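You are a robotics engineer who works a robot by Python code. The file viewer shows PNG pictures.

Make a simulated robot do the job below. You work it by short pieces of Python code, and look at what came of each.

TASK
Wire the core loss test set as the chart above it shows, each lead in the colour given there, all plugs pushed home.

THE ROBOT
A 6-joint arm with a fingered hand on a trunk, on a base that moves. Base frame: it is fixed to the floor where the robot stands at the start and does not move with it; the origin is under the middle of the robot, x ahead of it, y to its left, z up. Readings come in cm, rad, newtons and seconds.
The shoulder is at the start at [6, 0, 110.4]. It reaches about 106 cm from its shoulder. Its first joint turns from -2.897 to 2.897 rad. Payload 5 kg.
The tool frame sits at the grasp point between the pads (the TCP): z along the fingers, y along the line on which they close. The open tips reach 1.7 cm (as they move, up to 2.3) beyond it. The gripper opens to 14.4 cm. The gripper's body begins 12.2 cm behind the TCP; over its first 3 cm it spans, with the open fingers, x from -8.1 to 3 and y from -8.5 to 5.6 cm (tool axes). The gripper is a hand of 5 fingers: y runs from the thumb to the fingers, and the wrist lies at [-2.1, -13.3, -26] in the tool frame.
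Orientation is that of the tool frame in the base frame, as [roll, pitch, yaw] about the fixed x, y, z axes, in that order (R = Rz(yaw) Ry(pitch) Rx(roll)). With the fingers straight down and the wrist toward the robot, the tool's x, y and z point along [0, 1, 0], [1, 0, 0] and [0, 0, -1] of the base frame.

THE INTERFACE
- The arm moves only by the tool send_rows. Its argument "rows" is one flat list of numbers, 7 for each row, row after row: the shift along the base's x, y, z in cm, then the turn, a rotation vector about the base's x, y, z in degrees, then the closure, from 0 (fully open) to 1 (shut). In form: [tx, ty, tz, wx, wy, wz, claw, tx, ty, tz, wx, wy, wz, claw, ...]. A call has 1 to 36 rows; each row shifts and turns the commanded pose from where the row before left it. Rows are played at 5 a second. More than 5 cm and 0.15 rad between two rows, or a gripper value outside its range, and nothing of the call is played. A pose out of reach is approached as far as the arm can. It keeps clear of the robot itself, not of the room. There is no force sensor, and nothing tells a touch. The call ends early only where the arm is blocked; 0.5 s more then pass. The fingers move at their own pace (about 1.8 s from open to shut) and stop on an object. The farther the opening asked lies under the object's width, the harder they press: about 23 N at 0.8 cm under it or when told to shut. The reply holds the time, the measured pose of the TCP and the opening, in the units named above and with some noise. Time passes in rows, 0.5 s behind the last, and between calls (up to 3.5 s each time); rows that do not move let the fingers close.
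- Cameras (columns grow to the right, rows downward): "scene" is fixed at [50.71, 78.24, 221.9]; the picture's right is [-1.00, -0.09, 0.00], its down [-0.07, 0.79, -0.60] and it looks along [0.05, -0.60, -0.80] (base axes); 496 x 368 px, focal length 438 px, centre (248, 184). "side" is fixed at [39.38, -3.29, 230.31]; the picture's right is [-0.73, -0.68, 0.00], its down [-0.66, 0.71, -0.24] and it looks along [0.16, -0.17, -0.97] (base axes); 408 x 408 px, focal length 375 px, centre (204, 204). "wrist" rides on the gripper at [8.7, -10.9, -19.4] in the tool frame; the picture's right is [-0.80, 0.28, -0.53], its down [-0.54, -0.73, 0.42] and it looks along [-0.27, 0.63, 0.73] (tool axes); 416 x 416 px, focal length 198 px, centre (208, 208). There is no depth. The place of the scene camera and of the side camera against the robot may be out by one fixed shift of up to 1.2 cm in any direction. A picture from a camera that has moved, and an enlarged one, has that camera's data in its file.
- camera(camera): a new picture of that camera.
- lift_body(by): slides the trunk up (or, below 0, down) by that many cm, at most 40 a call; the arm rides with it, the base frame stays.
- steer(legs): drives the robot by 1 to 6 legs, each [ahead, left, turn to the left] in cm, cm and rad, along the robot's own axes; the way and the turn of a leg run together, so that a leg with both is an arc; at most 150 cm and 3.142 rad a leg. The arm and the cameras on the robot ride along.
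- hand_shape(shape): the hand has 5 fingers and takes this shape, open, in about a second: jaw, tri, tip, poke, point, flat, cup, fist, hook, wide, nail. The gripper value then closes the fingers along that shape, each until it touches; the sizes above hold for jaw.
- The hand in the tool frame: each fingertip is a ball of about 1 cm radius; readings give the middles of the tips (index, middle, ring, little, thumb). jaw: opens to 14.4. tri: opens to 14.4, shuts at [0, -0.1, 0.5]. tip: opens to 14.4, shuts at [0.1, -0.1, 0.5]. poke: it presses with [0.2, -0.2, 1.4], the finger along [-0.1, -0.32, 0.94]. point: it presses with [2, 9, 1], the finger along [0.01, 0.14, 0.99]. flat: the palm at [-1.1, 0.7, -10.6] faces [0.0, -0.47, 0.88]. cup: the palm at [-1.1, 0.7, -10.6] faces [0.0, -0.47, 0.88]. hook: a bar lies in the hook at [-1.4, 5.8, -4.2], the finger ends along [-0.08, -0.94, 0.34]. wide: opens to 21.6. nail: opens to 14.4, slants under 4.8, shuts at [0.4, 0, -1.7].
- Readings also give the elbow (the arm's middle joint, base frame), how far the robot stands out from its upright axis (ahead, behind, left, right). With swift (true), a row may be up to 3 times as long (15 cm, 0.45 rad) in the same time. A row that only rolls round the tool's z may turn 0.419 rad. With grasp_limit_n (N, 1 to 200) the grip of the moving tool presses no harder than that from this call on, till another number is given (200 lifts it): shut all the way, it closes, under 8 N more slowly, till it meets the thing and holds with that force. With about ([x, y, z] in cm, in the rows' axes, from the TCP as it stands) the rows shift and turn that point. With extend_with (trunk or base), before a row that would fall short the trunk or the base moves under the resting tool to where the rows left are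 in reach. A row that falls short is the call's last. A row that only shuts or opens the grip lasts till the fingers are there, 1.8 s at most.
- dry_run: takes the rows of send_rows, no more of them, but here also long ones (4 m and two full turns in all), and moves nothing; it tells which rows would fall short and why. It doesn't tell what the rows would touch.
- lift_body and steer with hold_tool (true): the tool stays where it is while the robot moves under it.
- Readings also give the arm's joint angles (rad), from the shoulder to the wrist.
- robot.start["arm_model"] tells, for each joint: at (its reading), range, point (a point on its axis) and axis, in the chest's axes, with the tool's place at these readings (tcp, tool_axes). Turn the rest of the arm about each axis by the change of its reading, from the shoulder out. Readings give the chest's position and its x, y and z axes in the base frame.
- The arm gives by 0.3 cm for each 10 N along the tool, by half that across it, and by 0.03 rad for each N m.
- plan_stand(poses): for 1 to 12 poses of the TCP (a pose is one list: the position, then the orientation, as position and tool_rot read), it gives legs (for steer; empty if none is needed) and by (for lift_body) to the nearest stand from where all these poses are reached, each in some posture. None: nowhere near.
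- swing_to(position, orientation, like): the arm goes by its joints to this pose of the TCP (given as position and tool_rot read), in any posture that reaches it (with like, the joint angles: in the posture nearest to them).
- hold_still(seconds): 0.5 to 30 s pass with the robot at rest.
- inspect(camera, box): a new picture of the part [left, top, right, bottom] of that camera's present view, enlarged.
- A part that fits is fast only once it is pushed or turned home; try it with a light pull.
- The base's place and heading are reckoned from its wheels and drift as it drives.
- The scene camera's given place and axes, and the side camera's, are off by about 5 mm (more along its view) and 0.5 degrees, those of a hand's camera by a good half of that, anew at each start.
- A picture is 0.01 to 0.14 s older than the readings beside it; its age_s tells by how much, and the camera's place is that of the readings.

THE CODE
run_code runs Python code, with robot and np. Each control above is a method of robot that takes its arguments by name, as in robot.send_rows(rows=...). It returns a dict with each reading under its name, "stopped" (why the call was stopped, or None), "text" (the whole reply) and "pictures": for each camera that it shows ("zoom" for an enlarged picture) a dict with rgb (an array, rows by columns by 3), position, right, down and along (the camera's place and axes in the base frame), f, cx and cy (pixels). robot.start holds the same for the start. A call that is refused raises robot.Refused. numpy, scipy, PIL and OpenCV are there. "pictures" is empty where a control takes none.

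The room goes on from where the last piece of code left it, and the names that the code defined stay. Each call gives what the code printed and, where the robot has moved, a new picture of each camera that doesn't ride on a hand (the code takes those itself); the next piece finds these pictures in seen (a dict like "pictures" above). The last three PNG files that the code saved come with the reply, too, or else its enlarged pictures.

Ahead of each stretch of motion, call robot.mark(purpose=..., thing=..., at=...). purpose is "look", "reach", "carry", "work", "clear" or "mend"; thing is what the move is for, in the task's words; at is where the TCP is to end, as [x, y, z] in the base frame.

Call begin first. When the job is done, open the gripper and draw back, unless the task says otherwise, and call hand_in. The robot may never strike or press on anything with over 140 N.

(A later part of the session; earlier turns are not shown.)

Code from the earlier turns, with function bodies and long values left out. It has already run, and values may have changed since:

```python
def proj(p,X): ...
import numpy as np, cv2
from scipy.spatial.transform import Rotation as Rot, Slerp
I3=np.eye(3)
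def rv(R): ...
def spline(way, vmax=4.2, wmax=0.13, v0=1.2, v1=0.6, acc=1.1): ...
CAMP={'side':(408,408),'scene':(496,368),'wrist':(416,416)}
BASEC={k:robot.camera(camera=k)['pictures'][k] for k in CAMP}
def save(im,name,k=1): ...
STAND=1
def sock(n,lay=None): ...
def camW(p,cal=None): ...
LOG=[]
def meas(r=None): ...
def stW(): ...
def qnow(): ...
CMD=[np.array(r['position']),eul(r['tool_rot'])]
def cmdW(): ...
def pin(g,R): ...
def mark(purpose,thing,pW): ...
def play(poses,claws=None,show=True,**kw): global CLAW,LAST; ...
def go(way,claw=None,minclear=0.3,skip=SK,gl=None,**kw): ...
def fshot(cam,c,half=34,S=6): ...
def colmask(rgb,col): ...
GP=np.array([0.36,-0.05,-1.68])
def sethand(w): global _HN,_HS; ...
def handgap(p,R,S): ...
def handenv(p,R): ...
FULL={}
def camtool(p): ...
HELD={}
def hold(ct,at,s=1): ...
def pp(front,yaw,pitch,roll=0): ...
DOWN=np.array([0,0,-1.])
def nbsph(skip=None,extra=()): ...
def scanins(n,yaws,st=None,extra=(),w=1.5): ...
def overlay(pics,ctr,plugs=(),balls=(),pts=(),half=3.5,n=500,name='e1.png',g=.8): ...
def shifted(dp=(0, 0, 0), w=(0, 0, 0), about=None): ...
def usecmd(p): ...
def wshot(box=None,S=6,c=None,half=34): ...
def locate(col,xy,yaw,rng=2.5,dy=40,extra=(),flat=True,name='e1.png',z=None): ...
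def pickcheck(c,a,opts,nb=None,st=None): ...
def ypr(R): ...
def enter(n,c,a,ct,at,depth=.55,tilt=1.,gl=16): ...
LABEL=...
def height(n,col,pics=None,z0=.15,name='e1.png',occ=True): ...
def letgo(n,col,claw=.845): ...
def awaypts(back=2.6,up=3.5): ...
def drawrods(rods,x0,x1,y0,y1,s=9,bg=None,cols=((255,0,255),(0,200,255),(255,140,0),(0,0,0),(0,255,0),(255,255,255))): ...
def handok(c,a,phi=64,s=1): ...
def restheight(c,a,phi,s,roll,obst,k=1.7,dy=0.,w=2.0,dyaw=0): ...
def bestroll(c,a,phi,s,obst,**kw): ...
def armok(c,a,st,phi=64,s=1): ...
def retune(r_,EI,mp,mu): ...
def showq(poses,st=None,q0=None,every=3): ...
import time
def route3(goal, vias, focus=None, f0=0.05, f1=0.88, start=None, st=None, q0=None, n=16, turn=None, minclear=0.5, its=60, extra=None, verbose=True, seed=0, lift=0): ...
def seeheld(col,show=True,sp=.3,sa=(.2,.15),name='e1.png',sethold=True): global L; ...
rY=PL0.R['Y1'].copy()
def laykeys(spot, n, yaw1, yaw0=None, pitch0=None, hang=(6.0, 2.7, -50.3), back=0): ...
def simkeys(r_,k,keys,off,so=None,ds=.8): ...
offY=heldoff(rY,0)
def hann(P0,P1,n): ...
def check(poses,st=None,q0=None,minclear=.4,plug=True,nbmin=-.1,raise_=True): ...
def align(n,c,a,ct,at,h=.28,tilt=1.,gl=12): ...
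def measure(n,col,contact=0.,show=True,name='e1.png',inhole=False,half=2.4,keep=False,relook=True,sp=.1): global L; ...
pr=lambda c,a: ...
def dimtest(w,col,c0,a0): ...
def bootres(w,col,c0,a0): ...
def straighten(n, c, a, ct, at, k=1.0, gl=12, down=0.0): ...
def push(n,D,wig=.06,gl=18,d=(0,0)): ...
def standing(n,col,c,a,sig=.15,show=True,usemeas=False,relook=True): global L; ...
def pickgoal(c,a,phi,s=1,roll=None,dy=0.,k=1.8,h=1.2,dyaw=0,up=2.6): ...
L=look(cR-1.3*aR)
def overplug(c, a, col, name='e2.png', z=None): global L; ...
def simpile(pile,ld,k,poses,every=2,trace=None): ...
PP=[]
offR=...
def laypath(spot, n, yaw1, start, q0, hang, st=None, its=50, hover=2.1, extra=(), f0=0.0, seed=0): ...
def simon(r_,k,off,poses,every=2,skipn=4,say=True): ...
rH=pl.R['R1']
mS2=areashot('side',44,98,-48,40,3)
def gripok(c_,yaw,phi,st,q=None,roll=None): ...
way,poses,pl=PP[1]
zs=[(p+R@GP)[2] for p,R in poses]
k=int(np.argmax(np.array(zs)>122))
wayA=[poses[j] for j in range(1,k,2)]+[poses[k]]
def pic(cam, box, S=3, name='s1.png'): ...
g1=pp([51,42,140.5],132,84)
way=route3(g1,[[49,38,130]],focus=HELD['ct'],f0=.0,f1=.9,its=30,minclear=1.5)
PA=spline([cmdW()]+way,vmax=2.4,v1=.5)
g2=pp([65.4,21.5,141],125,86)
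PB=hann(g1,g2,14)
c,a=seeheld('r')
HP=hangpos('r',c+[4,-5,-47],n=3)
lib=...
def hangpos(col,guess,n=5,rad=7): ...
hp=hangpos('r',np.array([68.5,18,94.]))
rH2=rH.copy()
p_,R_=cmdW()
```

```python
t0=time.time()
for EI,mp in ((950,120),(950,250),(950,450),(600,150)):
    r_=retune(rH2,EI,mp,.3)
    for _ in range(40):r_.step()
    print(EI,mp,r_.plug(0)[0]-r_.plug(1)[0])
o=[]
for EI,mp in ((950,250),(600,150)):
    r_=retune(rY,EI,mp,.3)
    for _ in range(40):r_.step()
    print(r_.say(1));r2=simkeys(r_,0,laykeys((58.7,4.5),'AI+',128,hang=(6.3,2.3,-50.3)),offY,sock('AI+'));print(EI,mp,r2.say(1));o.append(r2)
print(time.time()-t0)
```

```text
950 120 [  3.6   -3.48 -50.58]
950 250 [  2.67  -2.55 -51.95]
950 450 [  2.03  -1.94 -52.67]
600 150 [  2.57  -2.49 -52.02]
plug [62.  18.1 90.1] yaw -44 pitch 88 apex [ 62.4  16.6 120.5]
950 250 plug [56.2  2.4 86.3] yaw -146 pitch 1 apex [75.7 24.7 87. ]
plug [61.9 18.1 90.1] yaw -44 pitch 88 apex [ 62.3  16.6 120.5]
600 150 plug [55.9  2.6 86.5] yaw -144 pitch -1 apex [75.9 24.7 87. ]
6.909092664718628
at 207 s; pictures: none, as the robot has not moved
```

```python
RP=dict(EI=900,mp=200,mu=.3,tw=1);rH3=retune(rH2,950,200,.3)
for _ in range(40):rH3.step()
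hs=rH3.plug(0)[0]-rH3.plug(1)[0];print(hs);t0=time.time();out=[];LY={}
for spot in ((70,17),(69,13)):
    P_=laypath(spot,'WI-',80,cmdW(),qnow(),hs,its=25);check(P_,raise_=False);r2=simon(rH3,1,offR,P_);c2,a2=r2.plug(0);print('   ',handok(c2,a2,58),armok(c2,a2,stW(),58));out.append(r2);LY[spot]=(P_,r2);sethand(.9)
save(drawrods(out,44,98,-48,40,10,bg=mS2),'s1.png');print(time.time()-t0)
```

```text
[  3.03  -2.9  -51.47]
turn -45 [0. 0. 0. 0. 0. 0. 0. 0. 0.] cost 23.7 n 18 lim 0.46 man 11.3 jump 0.09 clear (np.float64(2.4), 'cam', 'inst', 17) q [-0.    0.97  1.49  1.99 -1.53 -1.61]
n 32 lim 0.43 man 11.1 jump 0.06 clear 2.4 cam-inst@31 seated 1.6 plug 0.7
plug [71.5 14.2 86.4] yaw 101 pitch -1 apex [ 74.6 -14.4  86.3] | 29:thumb 1.4, 31:thumb 1.0
    (1.1, 'index-inst') lim 0.50 man 7 clear -0.9 fore-card
turn -45 [0. 0. 0. 0. 0. 0. 0. 0. 0.] cost 23.9 n 18 lim 0.43 man 11.4 jump 0.1 clear (np.float64(2.4), 'cam', 'inst', 17) q [-0.    0.97  1.49  1.99 -1.53 -1.61]
n 31 lim 0.40 man 11.2 jump 0.06 clear 2.4 cam-inst@30 seated 1.6 plug 0.7
plug [71.3  9.9 86.4] yaw 103 pitch -1 apex [ 74.8 -19.3  86.2] | 
    (-1.5, 'palm-card') lim 0.51 man 7 clear -4.0 wrist-card
9.775033235549927
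at 207 s; pictures: s1.png
```

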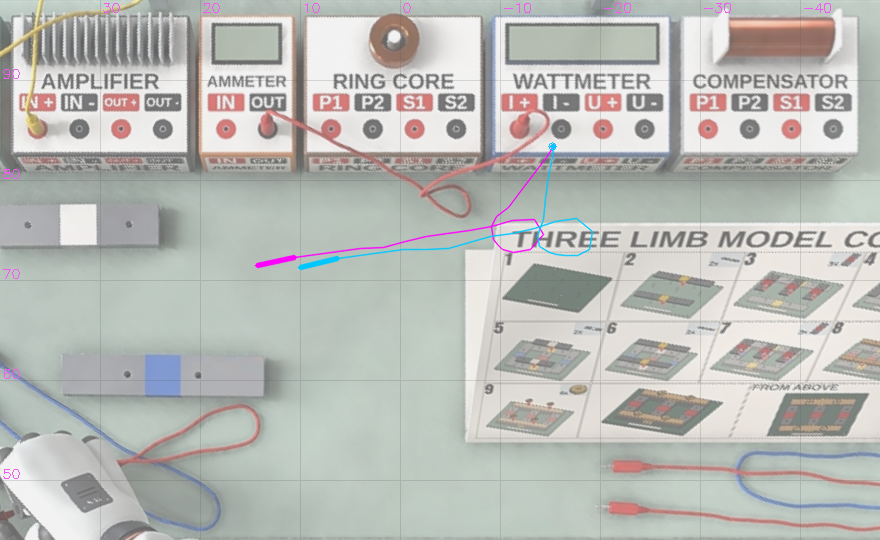

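```python
hs_=np.array([1.8,-2.5,-51.])
P_=laypath((68.8,21),'WI-',80,cmdW(),qnow(),hs_,its=10,hover=2.1);check(P_)
mark('carry','red lead to WATTMETER I -',P_[-1][0]);play(P_,1.0,grasp_limit_n=10)
c,a,ct,at=measure('WI-','r',sp=.25)
s_=pic('side',[105,130,235,260]);w=wshot(S=2);save(w['rgb'],'s2.png')
```

```text
turn -45 [ 0. -2.  0. -0. -2.  3. -1.  0.  0.] cost 24.8 n 19 lim 0.49 man 11.0 jump 0.11 clear (np.float64(2.4), 'cam', 'inst', 18) q [-0.    0.97  1.49  1.99 -1.53 -1.61]
n 33 lim 0.46 man 10.7 jump 0.07 clear 2.4 cam-inst@32 seated 1.6 plug 0.7
t 214.6 pinch [ 83.83 -14.69  95.7 ] err [ 0.16  0.14 -0.11] [ 0.58 -0.12  0.15] w 0.22 tips [0.47, 1.08, -1.5] [0.33, -1.46, -1.87] q [ 0.    0.96  1.49  1.99 -1.52 -1.61] z 116.77
no sockets seen
n [54, 31, 14] inl 95 dw [ 0.16 -0.09 -0.05] | in hand [ 1.62 -0.24 -0.48] phi 71.7 side -1.7 moved tip [-0.11  0.19  0.35] | tip-sock [ 0.29 -0.48  0.66] sd [0.03 0.04] gap 2.06 lean [-1.01  1.63]
at 222 s; pictures: scene, side, e1.png, s1.png, s2.png
```

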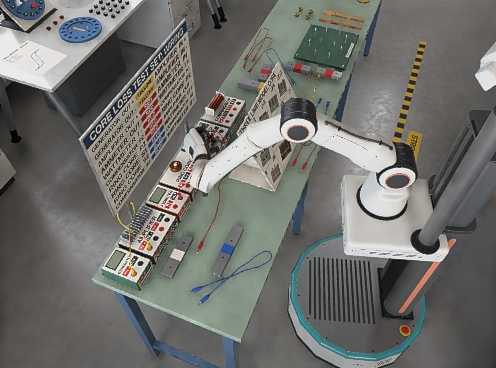

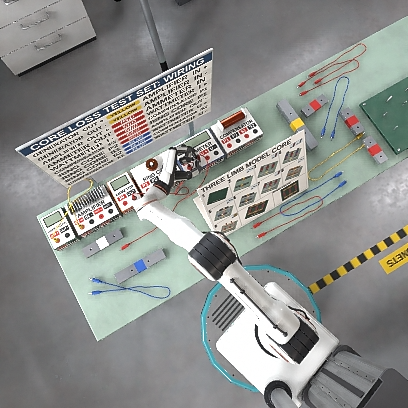

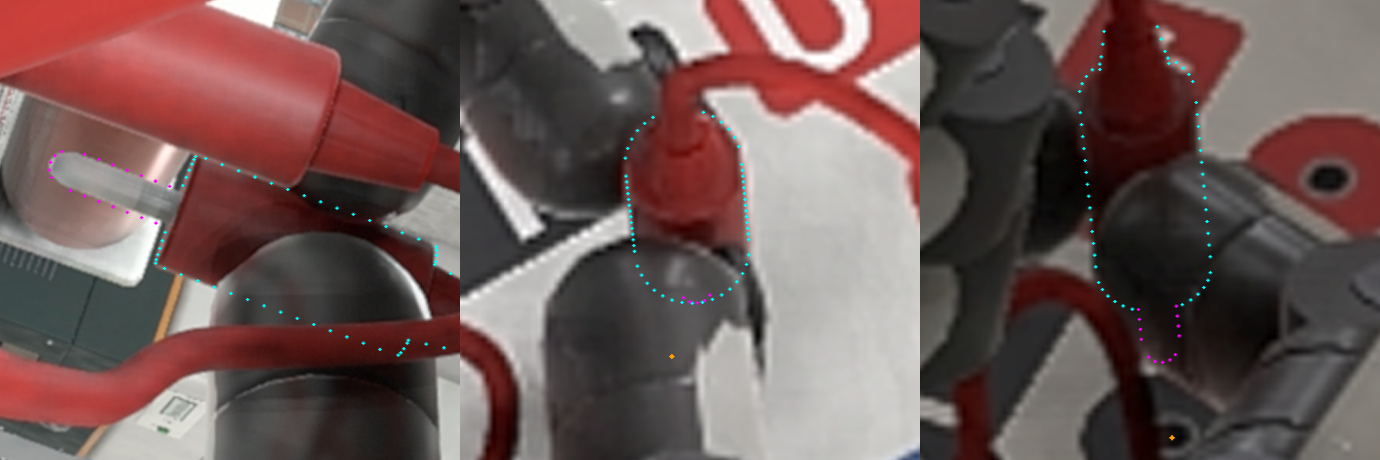

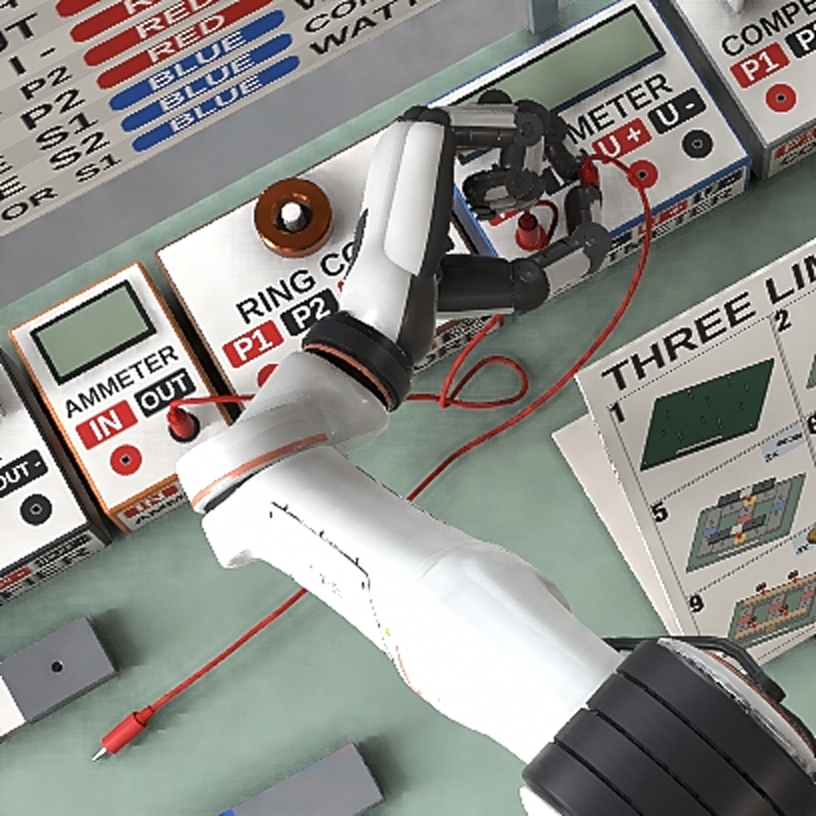

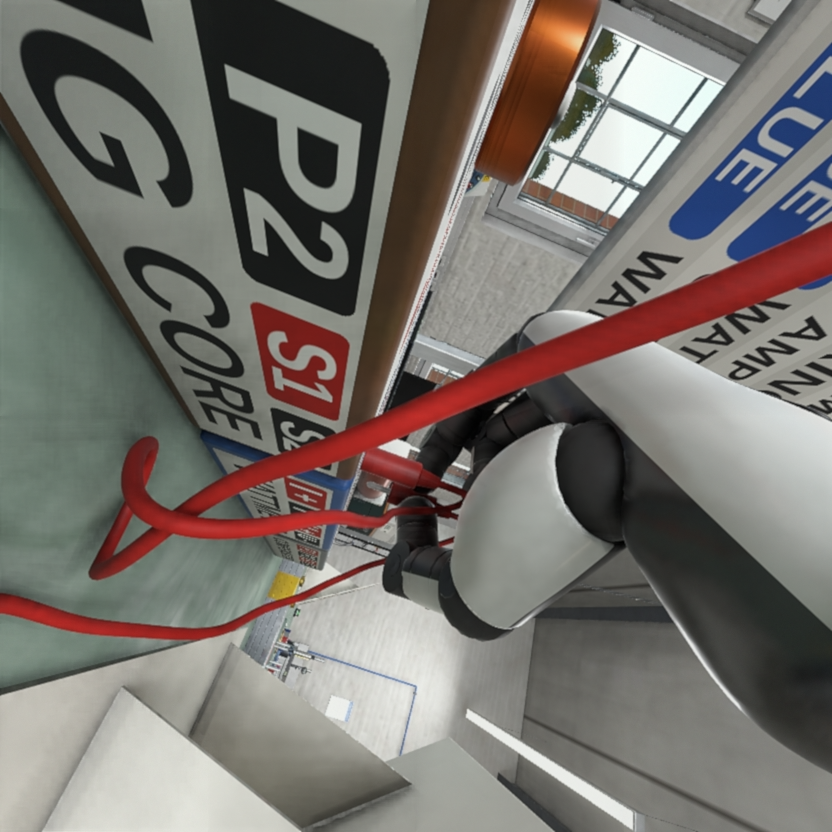

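```python
align('WI-',c,a,ct,at)
c,a,ct,at=measure('WI-','r')
```

```text
n 2 lim 0.86 man 11.3 jump 0.02 clear 2.6 cam-inst@0 seated 1.2 plug 9.0
t 222.5 pinch [ 83.47 -14.46  95.34] err [ 0.04 -0.01 -0.09] [0.04 0.1  0.15] w 0.22 tips [0.47, 1.08, -1.5] [0.33, -1.46, -1.87] q [-0.    0.95  1.5   2.   -1.49 -1.63] z 116.77
sockets 1 / 1 dvW [-0.08 -0.06 -0.07] [ 0.04  0.02 -0.05] med 0.2
n [40, 27, 19] inl 77 dw [ 0.13 -0.11 -0.08] | in hand [ 1.62 -0.2  -0.43] phi 71.3 side -1.5 moved tip [-0.01  0.05  0.07] | tip-sock [-0.1  -0.16  0.15] sd [0.03 0.06] gap 1.55 lean [-0.05  0.33]
at 222 s; pictures: scene, side, e1.png
```

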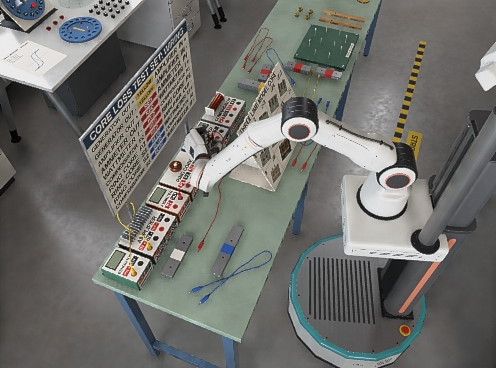

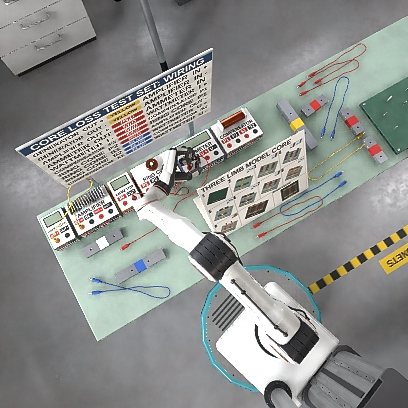

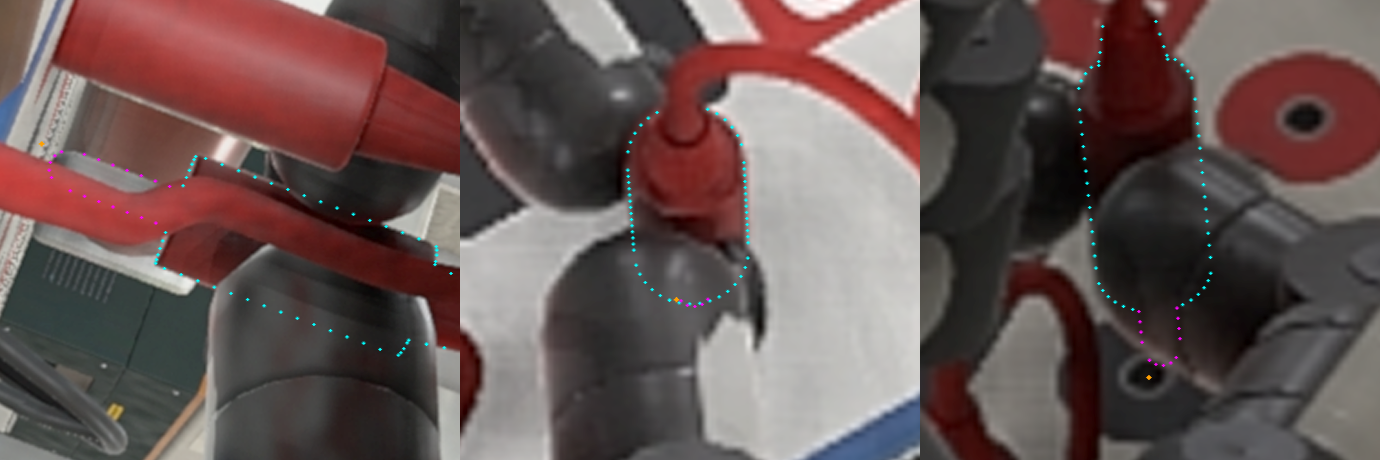

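```python
c=c+np.array([.02,.04,.04])
enter('WI-',c,a,ct,at,gl=12)
c,a,ct,at=measure('WI-','r')
```

```text
home clearance (np.float64(1.6), 'palm', 'inst', 4) lim 0.85
t 223.8 pinch [ 83.55 -14.27  94.69] err [ 0.03  0.07 -0.02] [ 0.34 -0.02 -0.12] w 0.15 tips [0.47, 1.08, -1.5] [0.23, -1.46, -1.74] q [-0.    0.96  1.49  2.01 -1.49 -1.63] z 116.77
no sockets seen
n [46, 31, 20] inl 93 dw [ 0.01 -0.05 -0.02] | in hand [ 1.56 -0.17 -0.37] phi 70.7 side -1.4 moved tip [-0.07  0.04  0.07] | tip-sock [-0.02 -0.01 -0.4 ] sd [0.03 0.06] gap 1.00 lean [-0.01  0.63]
at 224 s; pictures: scene, side, e1.png
```

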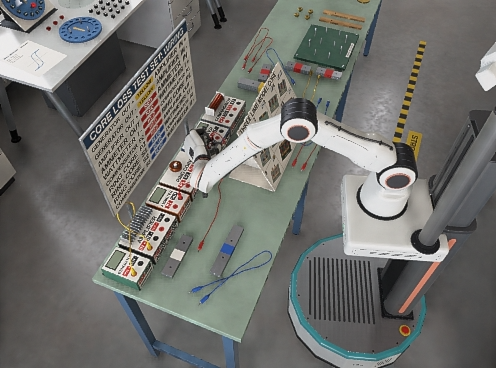

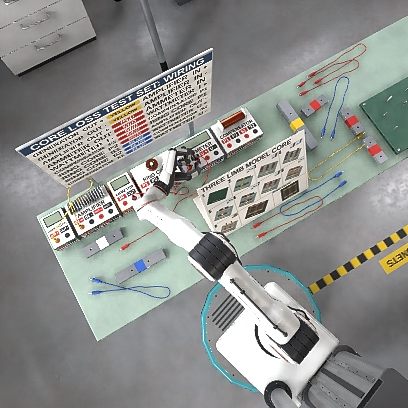

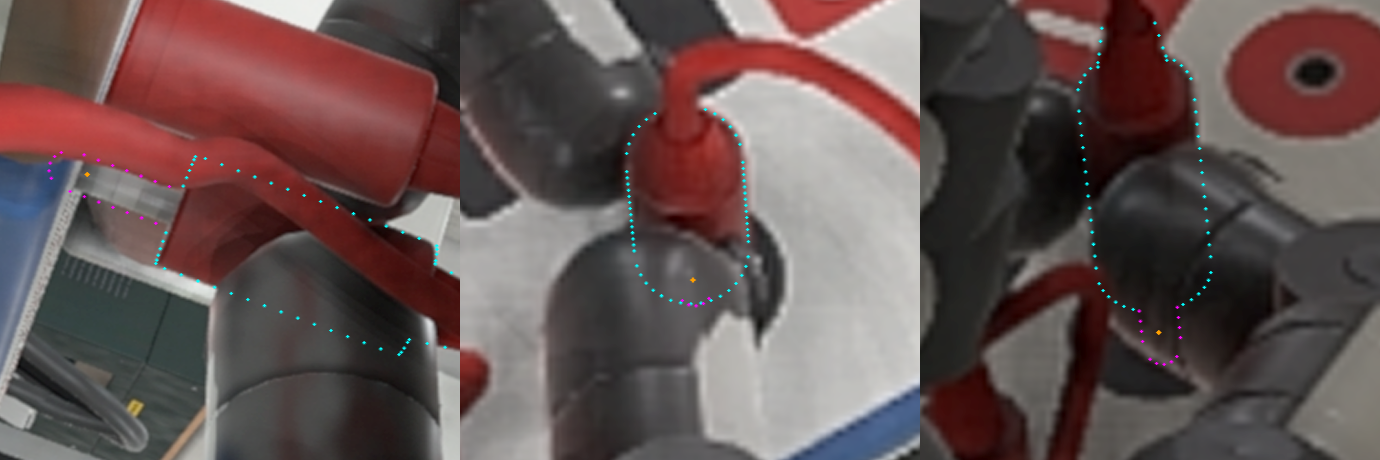

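```python
hold(ct,at,1)
push('WI-',1.35,gl=17,d=(-.07,-.06))
c,a,ct,at=standing('WI-','r',sock('WI-')+[0.,0,.15],DOWN,usemeas=True)
```

```text
t 225.2 pinch [ 83.56 -14.34  93.92] err [0.11 0.06 0.56] [ 0.4  -0.25  0.02] w 0.12 tips [0.47, 1.08, -1.5] [0.13, -1.37, -1.75] q [-0.    0.98  1.48  2.   -1.49 -1.62] z 116.82
no sockets seen
n [29, 32, 22] gap 0.33 lean [2.52 1.36] dw [ 0.01  0.07 -0.09]
in hand: front [ 1.33 -0.08 -0.27] phi 69.5 side -3.8 grip at -1.40 offset [-0.34  0.06  0.92]
at 225 s; pictures: scene, side, e1.png
```

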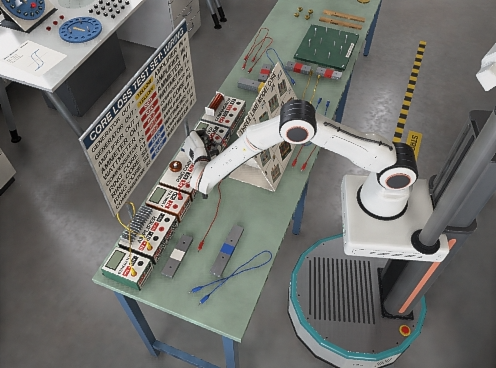

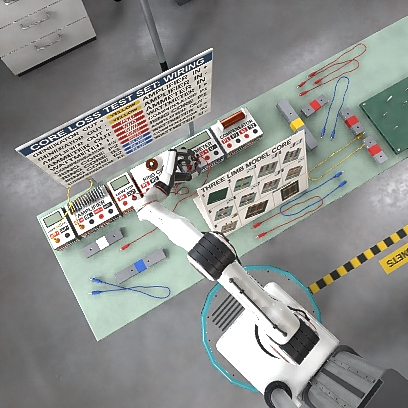

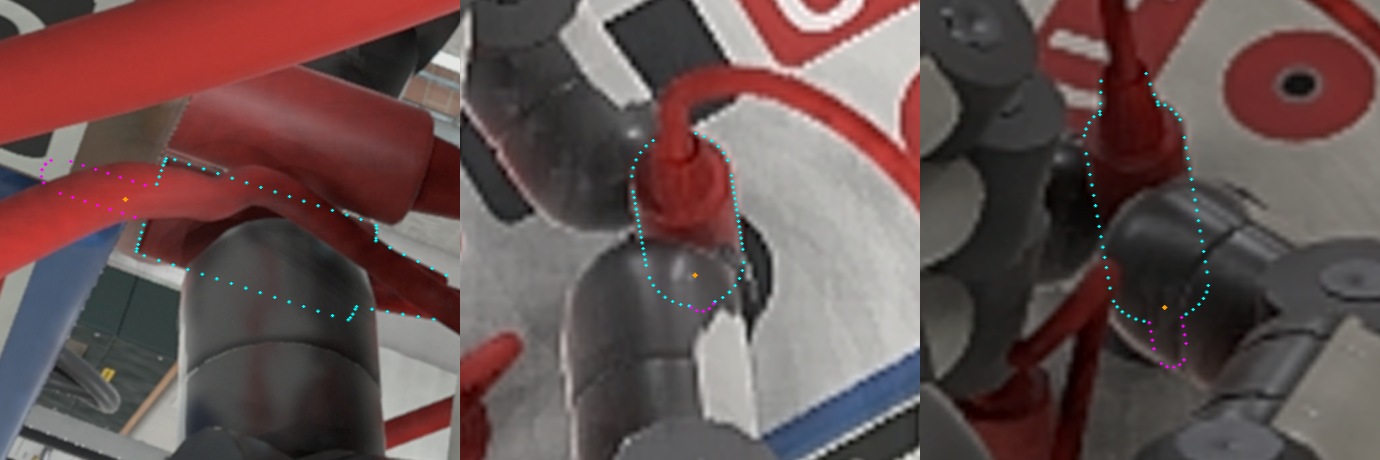

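```python
lib='''
def ease(n,c,a,k=1.,gl=17,dz=0.):
    d=np.r_[a[:2]]*(c[2]-sock(n)[2]+2.1)*1.45*k
    P_=[shifted(np.r_[d*.6,.15]),shifted(np.r_[d,.1]),shifted(np.r_[d+[.05,-.03],dz/2]),shifted(np.r_[d+[-.05,.02],dz]),shifted(np.r_[d,dz])];print('ease',d)
    mark('work','plug into '+LABEL[n],P_[-1][0]);return play(P_,1.0,grasp_limit_n=gl)
'''
open('lib36.py','w').write(lib);exec(lib)
ease('WI-',c,a,k=1.2)
c,a,ct,at=standing('WI-','r',sock('WI-')+[0.,0,.1],DOWN,usemeas=True)
```

```text
ease [-0.19 -0.1 ]
t 226.3 pinch [ 83.38 -14.35  93.82] err [0.11 0.15 0.46] [ 0.48 -0.37 -0.05] w 0.12 tips [0.47, 1.08, -1.5] [0.13, -1.37, -1.75] q [-0.    0.98  1.48  2.   -1.49 -1.61] z 116.81
no sockets seen
n [28, 30, 21] gap 0.30 lean [0.52 1.86] dw [ 0.03  0.08 -0.03]
in hand: front [ 1.34 -0.   -0.3 ] phi 69.4 side -1.8 grip at -1.40 offset [-0.33  0.09  0.89]
at 226 s; pictures: scene, side, e1.png
```

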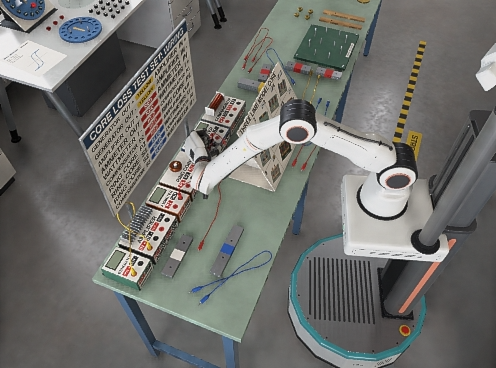

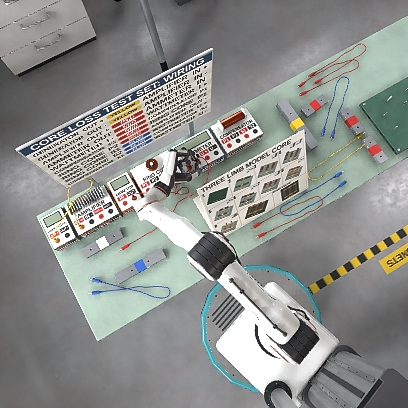

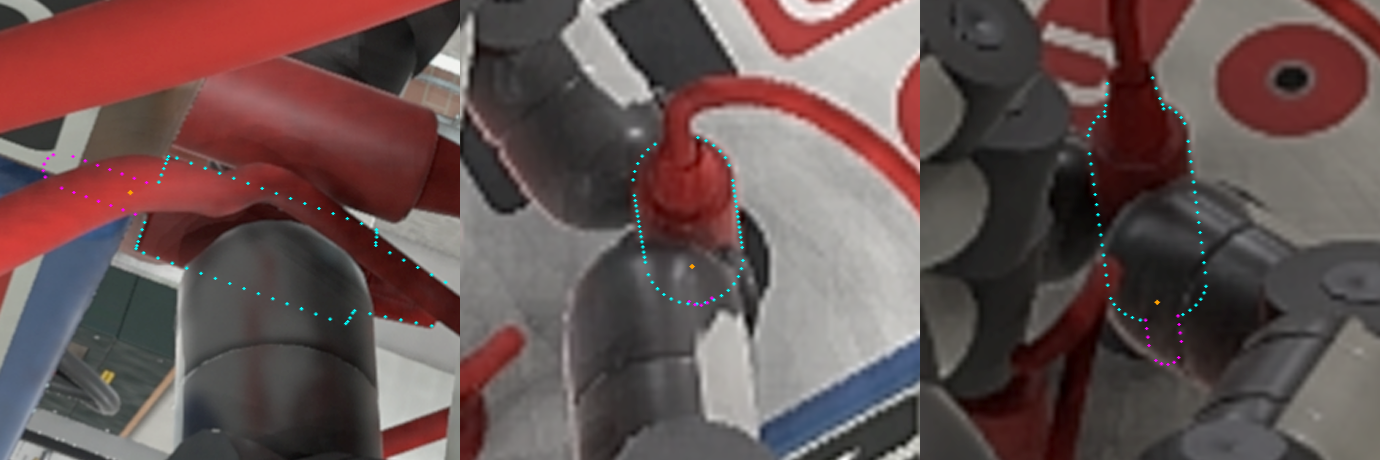

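```python
sethand(.7);t,R=camtool(L[0]);print(handgap(t,R,nbsph()),handenv(t,R))
for r in LOG[-5:]:print(r['t'],r['fingertips'])
_=height('WI+','r')
pA=fshot('scene',sock('WI+')+[0,0,2],half=20);pB=fshot('side',sock('WI+')+[0,0,2],half=20)
overlay([pB,pA],sock('WI+')+[0,-1,2],[(sock('WI+'),DOWN)],half=6,n=600,g=.6);None
```

```text
{'palm': 3.29, 'thumb': 1.28, 'index': 2.21, 'curl': -0.29, 'cam': 6.29} {'palm': (1.87, 'inst'), 'thumb': (0.63, 'inst'), 'index': (0.74, 'inst'), 'curl': (2.88, 'inst'), 'cam': (2.63, 'table')}
214.6 [[0.47, 1.08, -1.5], [-1.2, -0.33, -8.06], [-3.51, -0.74, -9.08], [-5.17, -0.79, -9.92], [0.33, -1.46, -1.87]]
222.5 [[0.47, 1.08, -1.5], [-1.2, -0.33, -8.06], [-3.48, -0.58, -9.12], [-5.17, -0.79, -9.92], [0.33, -1.46, -1.87]]
223.8 [[0.47, 1.08, -1.5], [-1.17, -0.24, -8.45], [-3.64, -0.62, -9.3], [-5.36, -0.73, -10.03], [0.23, -1.46, -1.74]]
225.2 [[0.47, 1.08, -1.5], [-1.22, -0.27, -8.55], [-3.64, -0.62, -9.3], [-5.36, -0.73, -10.03], [0.13, -1.37, -1.75]]
226.3 [[0.47, 1.08, -1.5], [-1.18, -0.28, -8.42], [-3.64, -0.62, -9.3], [-5.36, -0.73, -10.03], [0.13, -1.37, -1.75]]
WI+ gap 0.15 sd 0.07 lean [0.42 0.54] n [4, 3]
at 226 s; pictures: e1.png
```

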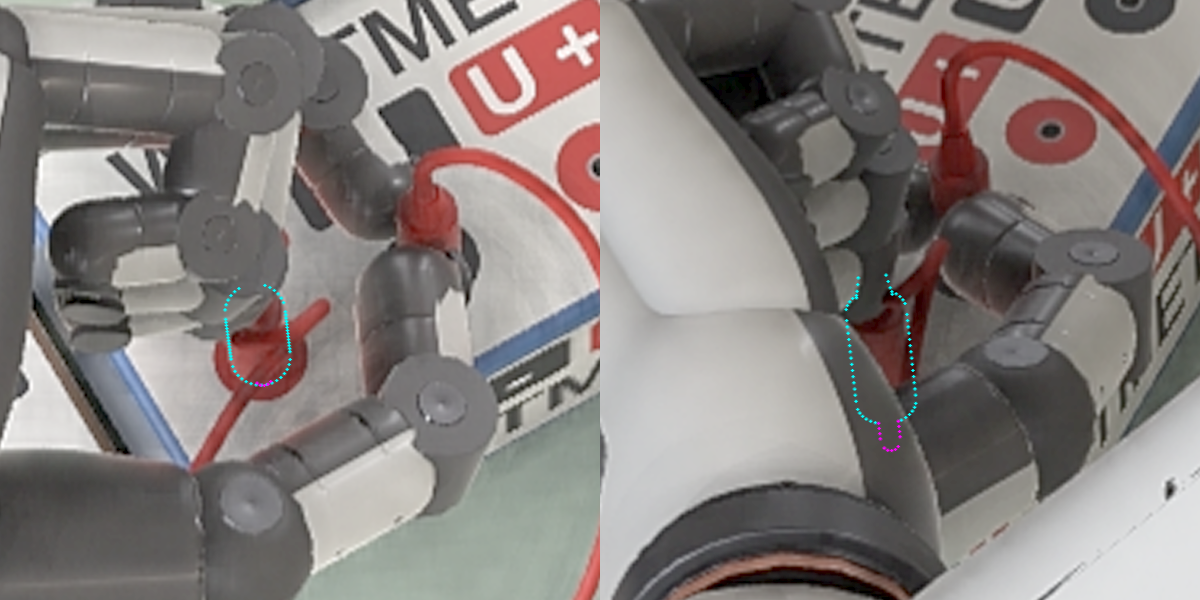

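```python
lib='''
def regrip(n,col,c,a,phi=60,k=2.0,yaw=None,off=.1,claw=.84):
    pc,Rc=cmdW();t,R=camtool(L[0]);lag=max(0,meas()[0][2]-pc[2]);yaw=ypr(R)[0] if yaw is None else yaw
    f=np.radians(phi);at=np.array([np.sin(f),0,np.cos(f)]);hold(GP+[0,-.1,0]+k*at+off*np.array([-at[2],0,at[0]]),at,1)
    Rl=Rot.from_rotvec(np.cross(DOWN,a)).as_matrix();R1=Rl@pp(c,yaw,90)[1];p1=c-R1@HELD['ct']
    P=[(pc+[0,0,lag*.7],Rc),(pc+[0,0,lag],Rc),(pc+[0,0,lag+.05],Rc)];g0=P[-1][0]+Rc@GP;g1=p1+R1@GP;w=rv(R1@Rc.T);m=max(3,int(np.ceil(np.linalg.norm(w)/.05)))
    for i in range(m):
        u=(i+1)/m;Ri=Rot.from_rotvec(w*u).as_matrix()@Rc;P.append(pin(g0+(g1-g0)*[u,u,min(1,1.5*u)],Ri))
    sethand(2.2);check(P[3:],plug=False,minclear=.1,nbmin=-.5);print('end',handgap(*P[-1],nbsph()))
    mark('mend','plug in '+LABEL[n],P[-1][0]);play(P,claw,grasp_limit_n=6,show=False)
    return standing(n,col,c,a)
'''
open('lib37.py','w').write(lib);exec(lib)
c,a,ct,at=regrip('WI-','r',c,a,phi=60,k=2.0,yaw=80)
```

```text
n 4 lim 0.86 man 10.8 jump 0.05 clear 2.5 palm-inst@0 seated 0.2 plug 9.0
end {'palm': 2.94, 'thumb': 2.23, 'index': 3.39, 'curl': 1.12, 'cam': 6.69}
sockets 5 / 5 dvW [-0.08 -0.04 -0.09] [-0.12  0.04 -0.  ] med 0.7
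n [41, 38, 24] gap 0.36 lean [-0.16 -0.01] dw [-0.05  0.1  -0.02]
in hand: front [ 1.94 -0.03 -0.68] phi 62.1 side 0.3 grip at -1.87 offset [-0.07  0.01  0.12]
at 228 s; pictures: scene, side, e1.png
```

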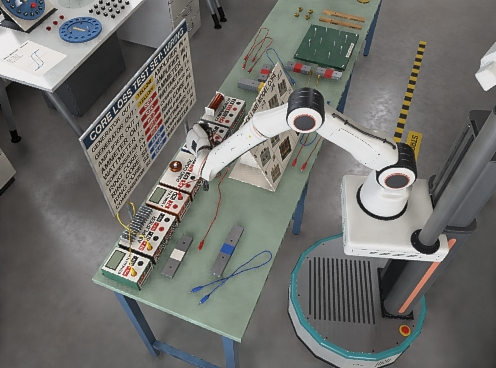

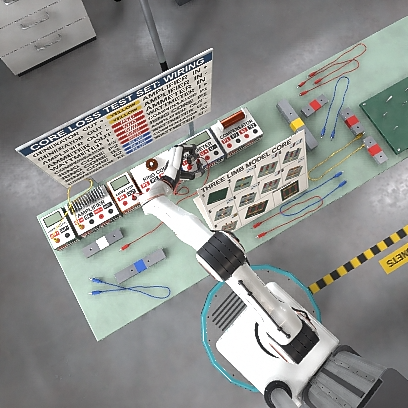

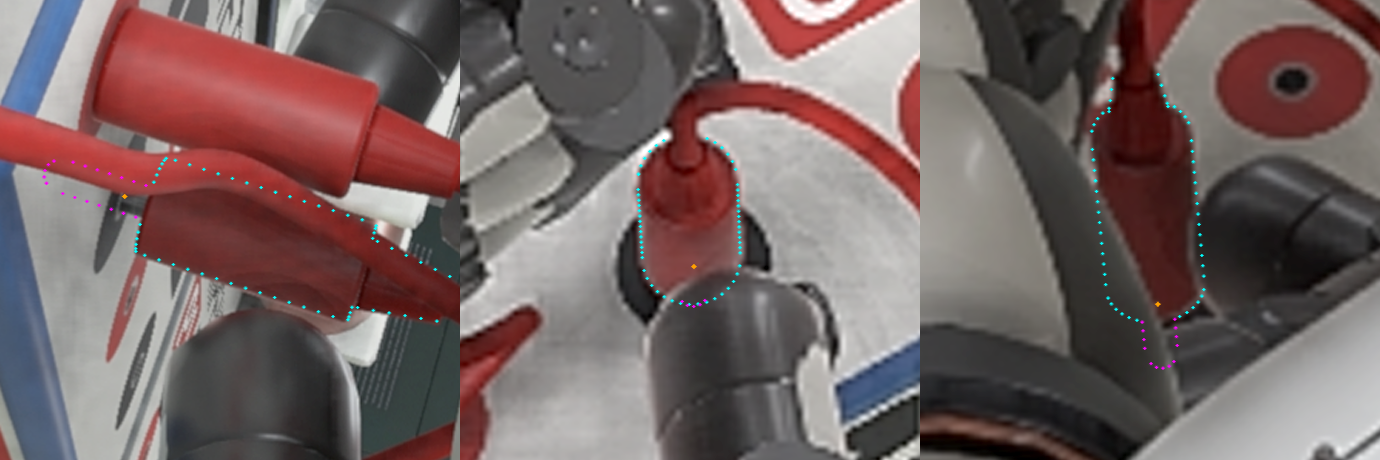

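```python
mark('work','plug into '+LABEL['WI-'],cmdW()[0]);play([cmdW()],1.0,grasp_limit_n=10,show=False)
push('WI-',.78,gl=20,d=(-.12,-.03))
c,a,ct,at=standing('WI-','r',sock('WI-')+[0.,0,.05],DOWN,usemeas=True)
```

```text
t 230.6 pinch [ 83.54 -15.06  94.06] err [0.21 0.09 0.42] [ 0.04 -0.66 -0.05] w 0.6 tips [0.58, 1.21, -1.64] [0.15, -1.53, -1.87] q [ 0.04  0.88  1.55  1.99 -1.3  -1.67] z 116.83
sockets 2 / 3 dvW [0.03 0.24 0.52] [-0.06 -0.    0.11] med 1.2
n [31, 24, 18] gap 0.35 lean [3.31 0.79] dw [ 0.03 -0.12 -0.06]
in hand: front [ 1.72 -0.09 -0.73] phi 60.6 side -3.0 grip at -1.65 offset [-0.08  0.04  0.14]
at 231 s; pictures: scene, side, e1.png
```

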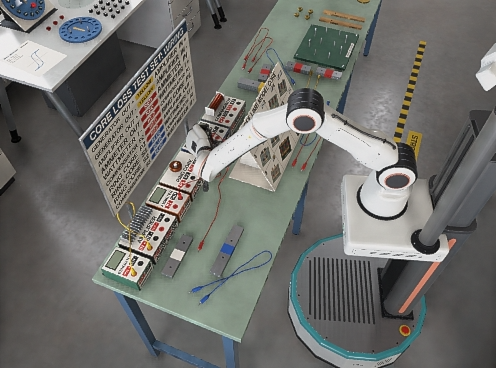

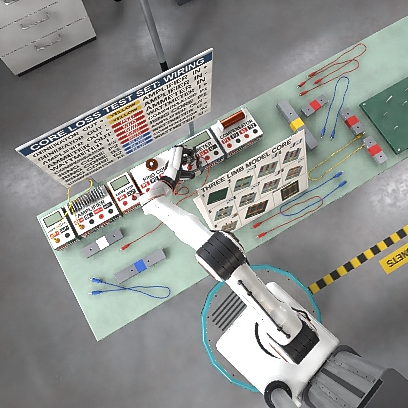

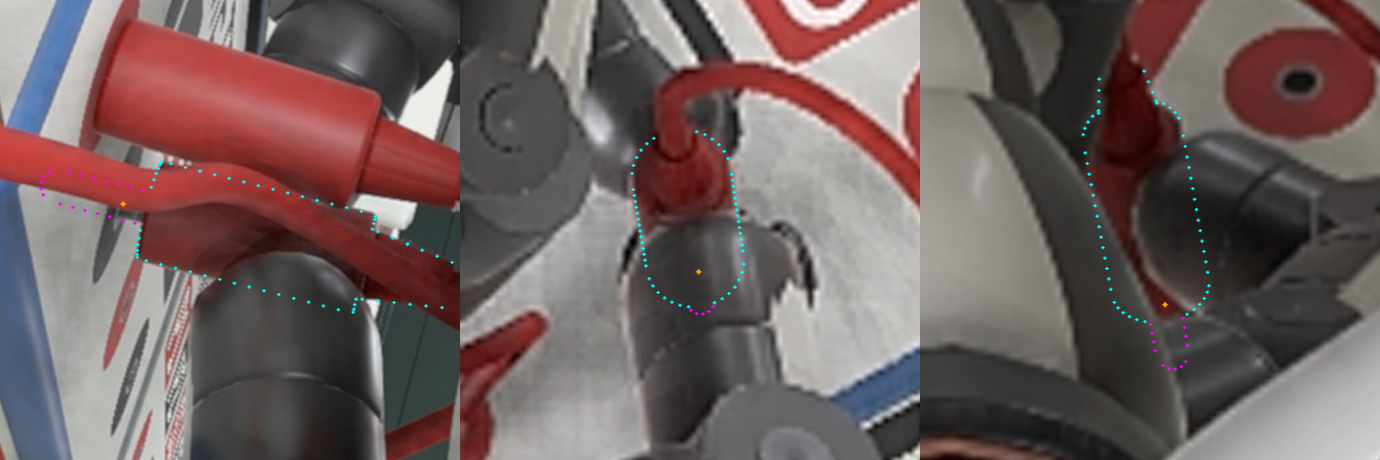

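```python
ease('WI-',c,a,k=1.35,gl=20,dz=-.1)
c,a,ct,at=standing('WI-','r',sock('WI-')+[0.,0,.05],DOWN,usemeas=True)
```

```text
ease [-0.28 -0.07]
t 231.9 pinch [ 83.26 -15.06  93.87] err [0.2  0.15 0.33] [ 0.04 -0.66 -0.16] w 0.6 tips [0.58, 1.21, -1.64] [0.23, -1.54, -1.9] q [ 0.04  0.88  1.56  1.99 -1.3  -1.66] z 116.76
sockets 2 / 2 dvW [0.08 0.31 0.38] [-0.07 -0.    0.01] med 0.5
n [26, 26, 18] gap -0.01 lean [-0.11  2.36] dw [ 0.08 -0.4  -0.1 ]
in hand: front [ 1.9  -0.01 -0.9 ] phi 59.7 side 0.7 grip at -1.72 offset [ 0.05  0.02 -0.09]
at 232 s; pictures: scene, side, e1.png
```

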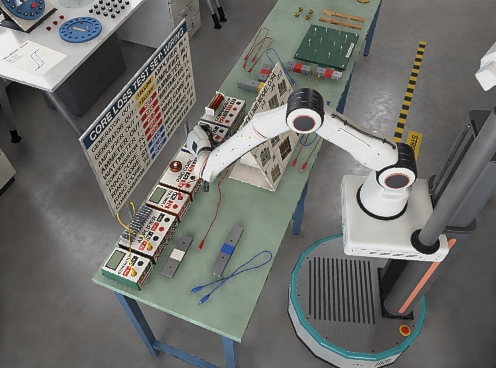

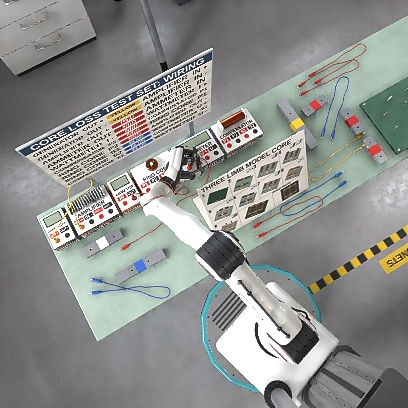

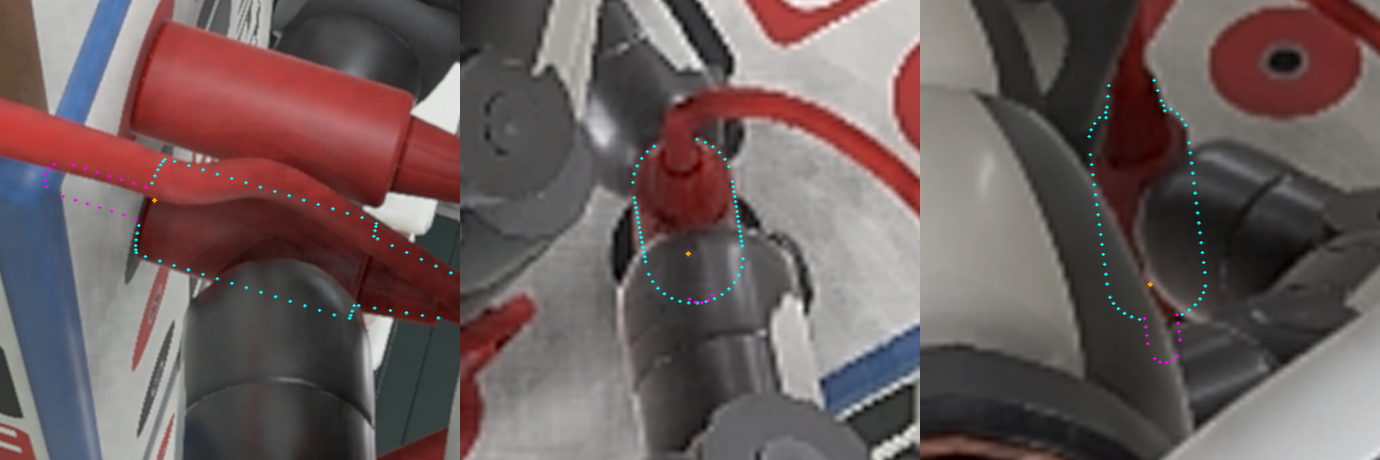

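```python
lib='''
def thumbdir():
    y=-cmdW()[1][:,1]*HELD['s'];y=-cmdW()[1][:,1].copy();y[2]=0;return y/np.linalg.norm(y)
def pull(n,col,up=.3,back=.22):
    lag=max(0,meas()[0][2]-cmdW()[0][2]);d=-thumbdir()*back;mark('work','plug in '+LABEL[n],cmdW()[0]+[0,0,up+lag])
    play([shifted(d*.6+[0,0,lag*.7]),shifted(d+[0,0,lag+up*.5]),shifted(d+[0,0,lag+up])],1.0,grasp_limit_n=4)
    return standing(n,col,sock(n)+[0,0,.05],DOWN,usemeas=True)
def push(n,D,gl=18,d=(0,0),sweep=.36,pre=.42):
    # down by D to flush, then 'pre' further while easing toward the thumb side, against the arm's drift under load
    m=max(1,int(np.ceil(D/.3)));d=np.r_[d,0.];t=thumbdir();f=np.cross(t,[0,0,1.])
    P=[shifted(d*min(1,(i+1)/2)+t*.1*(i+1)/m+[0,0,-D*(i+1)/m]) for i in range(m)]
    for u,v,w in ((.5,.45,.05),(1,.75,-.05),(1,1,.04),(1,1,0)):P.append(shifted(d+t*sweep*v+f*w+[0,0,-D-pre*u]))
    mark('work','plug into '+LABEL[n],P[-1][0]);return play(P,1.0,grasp_limit_n=gl)
'''
open('lib38.py','w').write(lib);exec(lib)
c,a,ct,at=pull('WI-','r')
c2,a2=locate('r',np.array([68.,21.]),104,rng=3,name='s1.png')
sethand(2.2)
for phi in (56,62):
    print(phi,bestroll(c2,a2,phi,1,None));pickcheck(c2,a2,[(1,phi)])
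```

```text
t 233.0 pinch [ 83.27 -15.25  94.05] err [-0.01 -0.   -0.11] [-0.09 -0.13 -0.16] w 0.57 tips [0.45, 1.27, -1.47] [0.29, -1.63, -1.77] q [ 0.04  0.88  1.56  2.   -1.3  -1.67] z 116.75
sockets 5 / 5 dvW [-0.    0.18 -0.16] [-0.08  0.03 -0.03] med 0.6
n [19, 25, 22] gap -0.05 lean [-1.62 -0.87] dw [ 0.03 -0.08 -0.04]
in hand: front [ 2.01  0.01 -0.7 ] phi 63.1 side 1.6 grip at -1.92 offset [-0.06  0.01  0.12]
plug c [69.57 26.32 86.68] yaw 94.8 pitch -0.1 n [47, 49] inl 96 tip sd [0.02 0.02 0.03] ang sd [0.37 0.56]
56 (np.float64(0.7703303902079373), -10, 0.25, np.float64(1.573490100879688), array([0.57, 0.  ]), 'nails')
1 56 hand -0.8 index-wh curl 1.19 q [-0.08  0.66  2.11 -0.34 -0.62  1.2 ] lim 0.46 man 7 clear -0.8 index-wh 
62 (np.float64(0.7482445317284476), -10, 0.25, np.float64(1.5641119572068671), array([0.56, 0.  ]), 'nails')
1 62 hand -0.8 index-wh curl 1.36 q [-0.12  0.63  2.1  -0.23 -0.49  1.01] lim 0.46 man 6 clear -0.8 index-wh
at 233 s; pictures: scene, side, e1.png, s1.png
```

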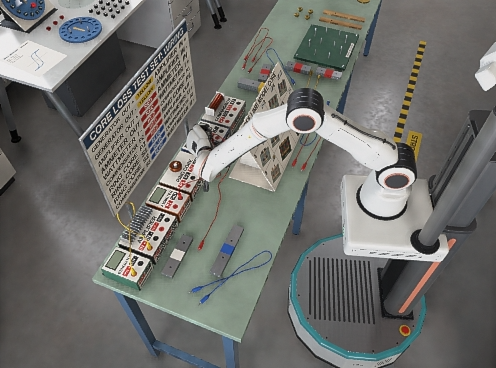

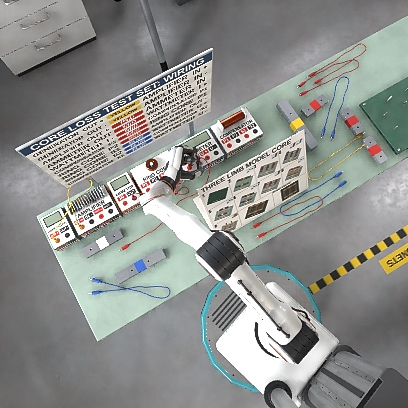

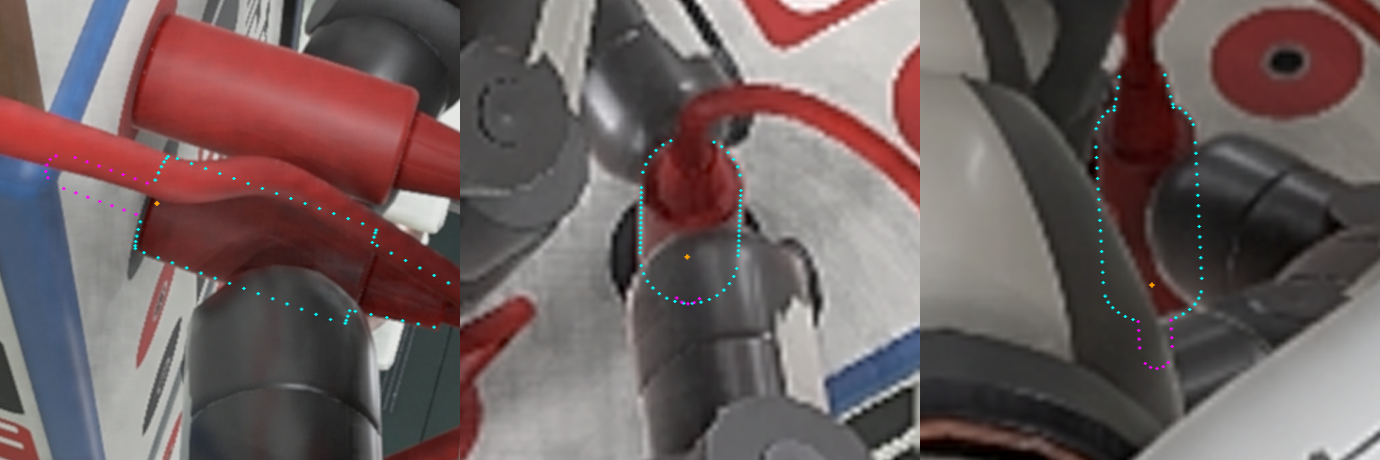

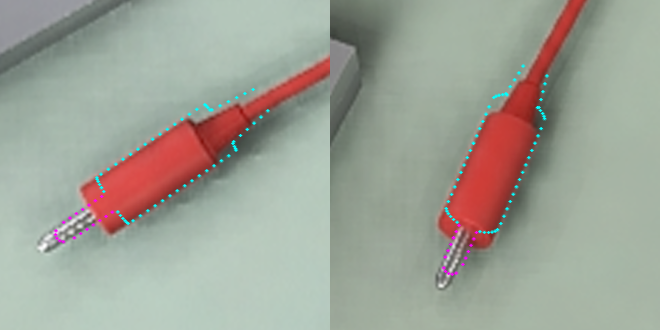

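```python
c2,a2=locate('r',np.array([69.7,25.6]),95,rng=1,dy=10,name='s1.png')
sethand(2.0)
for phi in (56,62):
  for dyaw in (0,-6):
    for roll in (-8,-11,-14):
        h,t,why=restheight(c2,a2,phi,1,roll,None,k=1.9,dy=.28,w=2.0,dyaw=dyaw);print(phi,dyaw,roll,'h %.2f'%h,t,why)
FULL['WI-']='r'
goal,g_,R_=pickgoal(c2,a2,58,1,-10,dy=.28,h=1.5,k=1.9,dyaw=-4)
sethand(2.2)
way=route3(goal,awaypts(1.2,5)+[[80,-4,105],[72,17,100]],f0=.2,f1=.9,its=80,minclear=1.2)
poses=spline([cmdW()]+way,v0=.7);i=check(poses,plug=False,raise_=False);showq(poses)
```

```text
plug c [69.56 26.75 86.7 ] yaw 93.7 pitch 0.0 n [78, 70] inl 148 tip sd [0.02 0.01 0.03] ang sd [0.3  0.52]
56 0 -8 h 1.66 [0.58 0.15] index-wh
56 0 -11 h 1.61 [0.64 0.  ] nails
56 0 -14 h 1.76 [0.9  0.05] thumb-table
56 -6 -8 h 1.66 [0.58 0.15] index-wh
56 -6 -11 h 1.61 [0.64 0.  ] nails
56 -6 -14 h 1.76 [0.9  0.05] thumb-table
62 0 -8 h 1.65 [0.57 0.15] index-wh
62 0 -11 h 1.60 [0.63 0.  ] nails
62 0 -14 h 1.70 [0.83 0.  ] nails
62 -6 -8 h 1.65 [0.57 0.15] index-wh
62 -6 -11 h 1.60 [0.63 0.  ] nails
62 -6 -14 h 1.70 [0.83 0.  ] nails
turn 10 [  7. -23.   2.   3.   3.   5.  11.  -4.   4.] cost 34.8 n 23 lim 0.22 man 6.7 jump 0.22 clear (np.float64(1.8), 'thumb', 'bl', 22) q [-0.16  0.58  2.21  0.09 -0.73  0.91]
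n 23 lim 0.22 man 6.7 jump 0.22 clear 1.8 thumb-bl@22 seated 0.7 plug 9.0
0 [ 83.4 -14.9  95.3] [80.  0. 62.] [ 0.03  0.85  1.57  2.01 -1.31 -1.69] man 10.9 4.4 index-chart
3 [ 82.2 -10.  103.2] [81. -0. 61.] [-0.05  0.71  1.59  2.14 -1.39 -1.77] man 11.3 5.6 thumb-card
6 [ 79.   -1.3 104.9] [ 89. -13.  48.] [-0.18  0.48  1.89  1.92 -1.21 -1.41] man 11.3 5.6 thumb-card
9 [ 76.9   4.2 104.1] [ 92. -24.  29.] [-0.2   0.34  2.13  1.56 -0.99 -0.96] man 9.4 8.4 curl-card
12 [ 74.9   9.3 102.9] [ 91. -29.   7.] [-0.17  0.27  2.29  1.06 -0.83 -0.37] man 7.8 8.7 palm-card
15 [ 72.7  15.  100.9] [ 89. -26. -15.] [-0.11  0.28  2.35  0.48 -0.72  0.29] man 7.2 10.7 palm-card
18 [70.7 20.9 96.5] [ 90. -12. -30.] [-0.08  0.4   2.26 -0.05 -0.6   0.9 ] man 6.7 7.9 thumb-bl
21 [69.5 24.4 91. ] [ 90. -10. -32.] [-0.15  0.56  2.22  0.06 -0.71  0.92] man 8.0 2.6 thumb-bl
22 [69.4 24.8 90.2] [ 90. -10. -32.] [-0.16  0.58  2.21  0.09 -0.73  0.91] man 8.2 1.8 thumb-bl
at 233 s; pictures: s1.png
```

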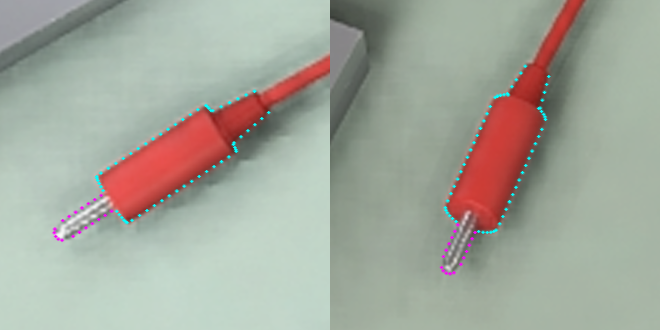

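```python
letgo('WI-','r',claw=.85)
wayA=way[:0]+[poses[0],poses[1],poses[2],poses[3]]
go(wayA,claw=.85,minclear=1,v0=.6)
s_=pic('side',[130,125,225,220]);w=wshot(S=1);save(w['rgb'],'s2.png',2);s3=pic('scene',[160,110,260,200],name='s3.png')
```

```text
n 7 lim 0.72 clear (np.float64(4.2), 'cam', 'inst', 0)
t 236.6 pinch [ 82.22  -9.81 103.25] err [0.02 0.16 0.06] [ 0.25  0.03 -0.07] w 2.25 tips [0.26, 2.19, -1.59] [0.33, -2.36, -1.76] q [-0.05  0.71  1.58  2.15 -1.38 -1.78] z 116.76
at 237 s; pictures: scene, side, s1.png, s2.png, s3.png
```

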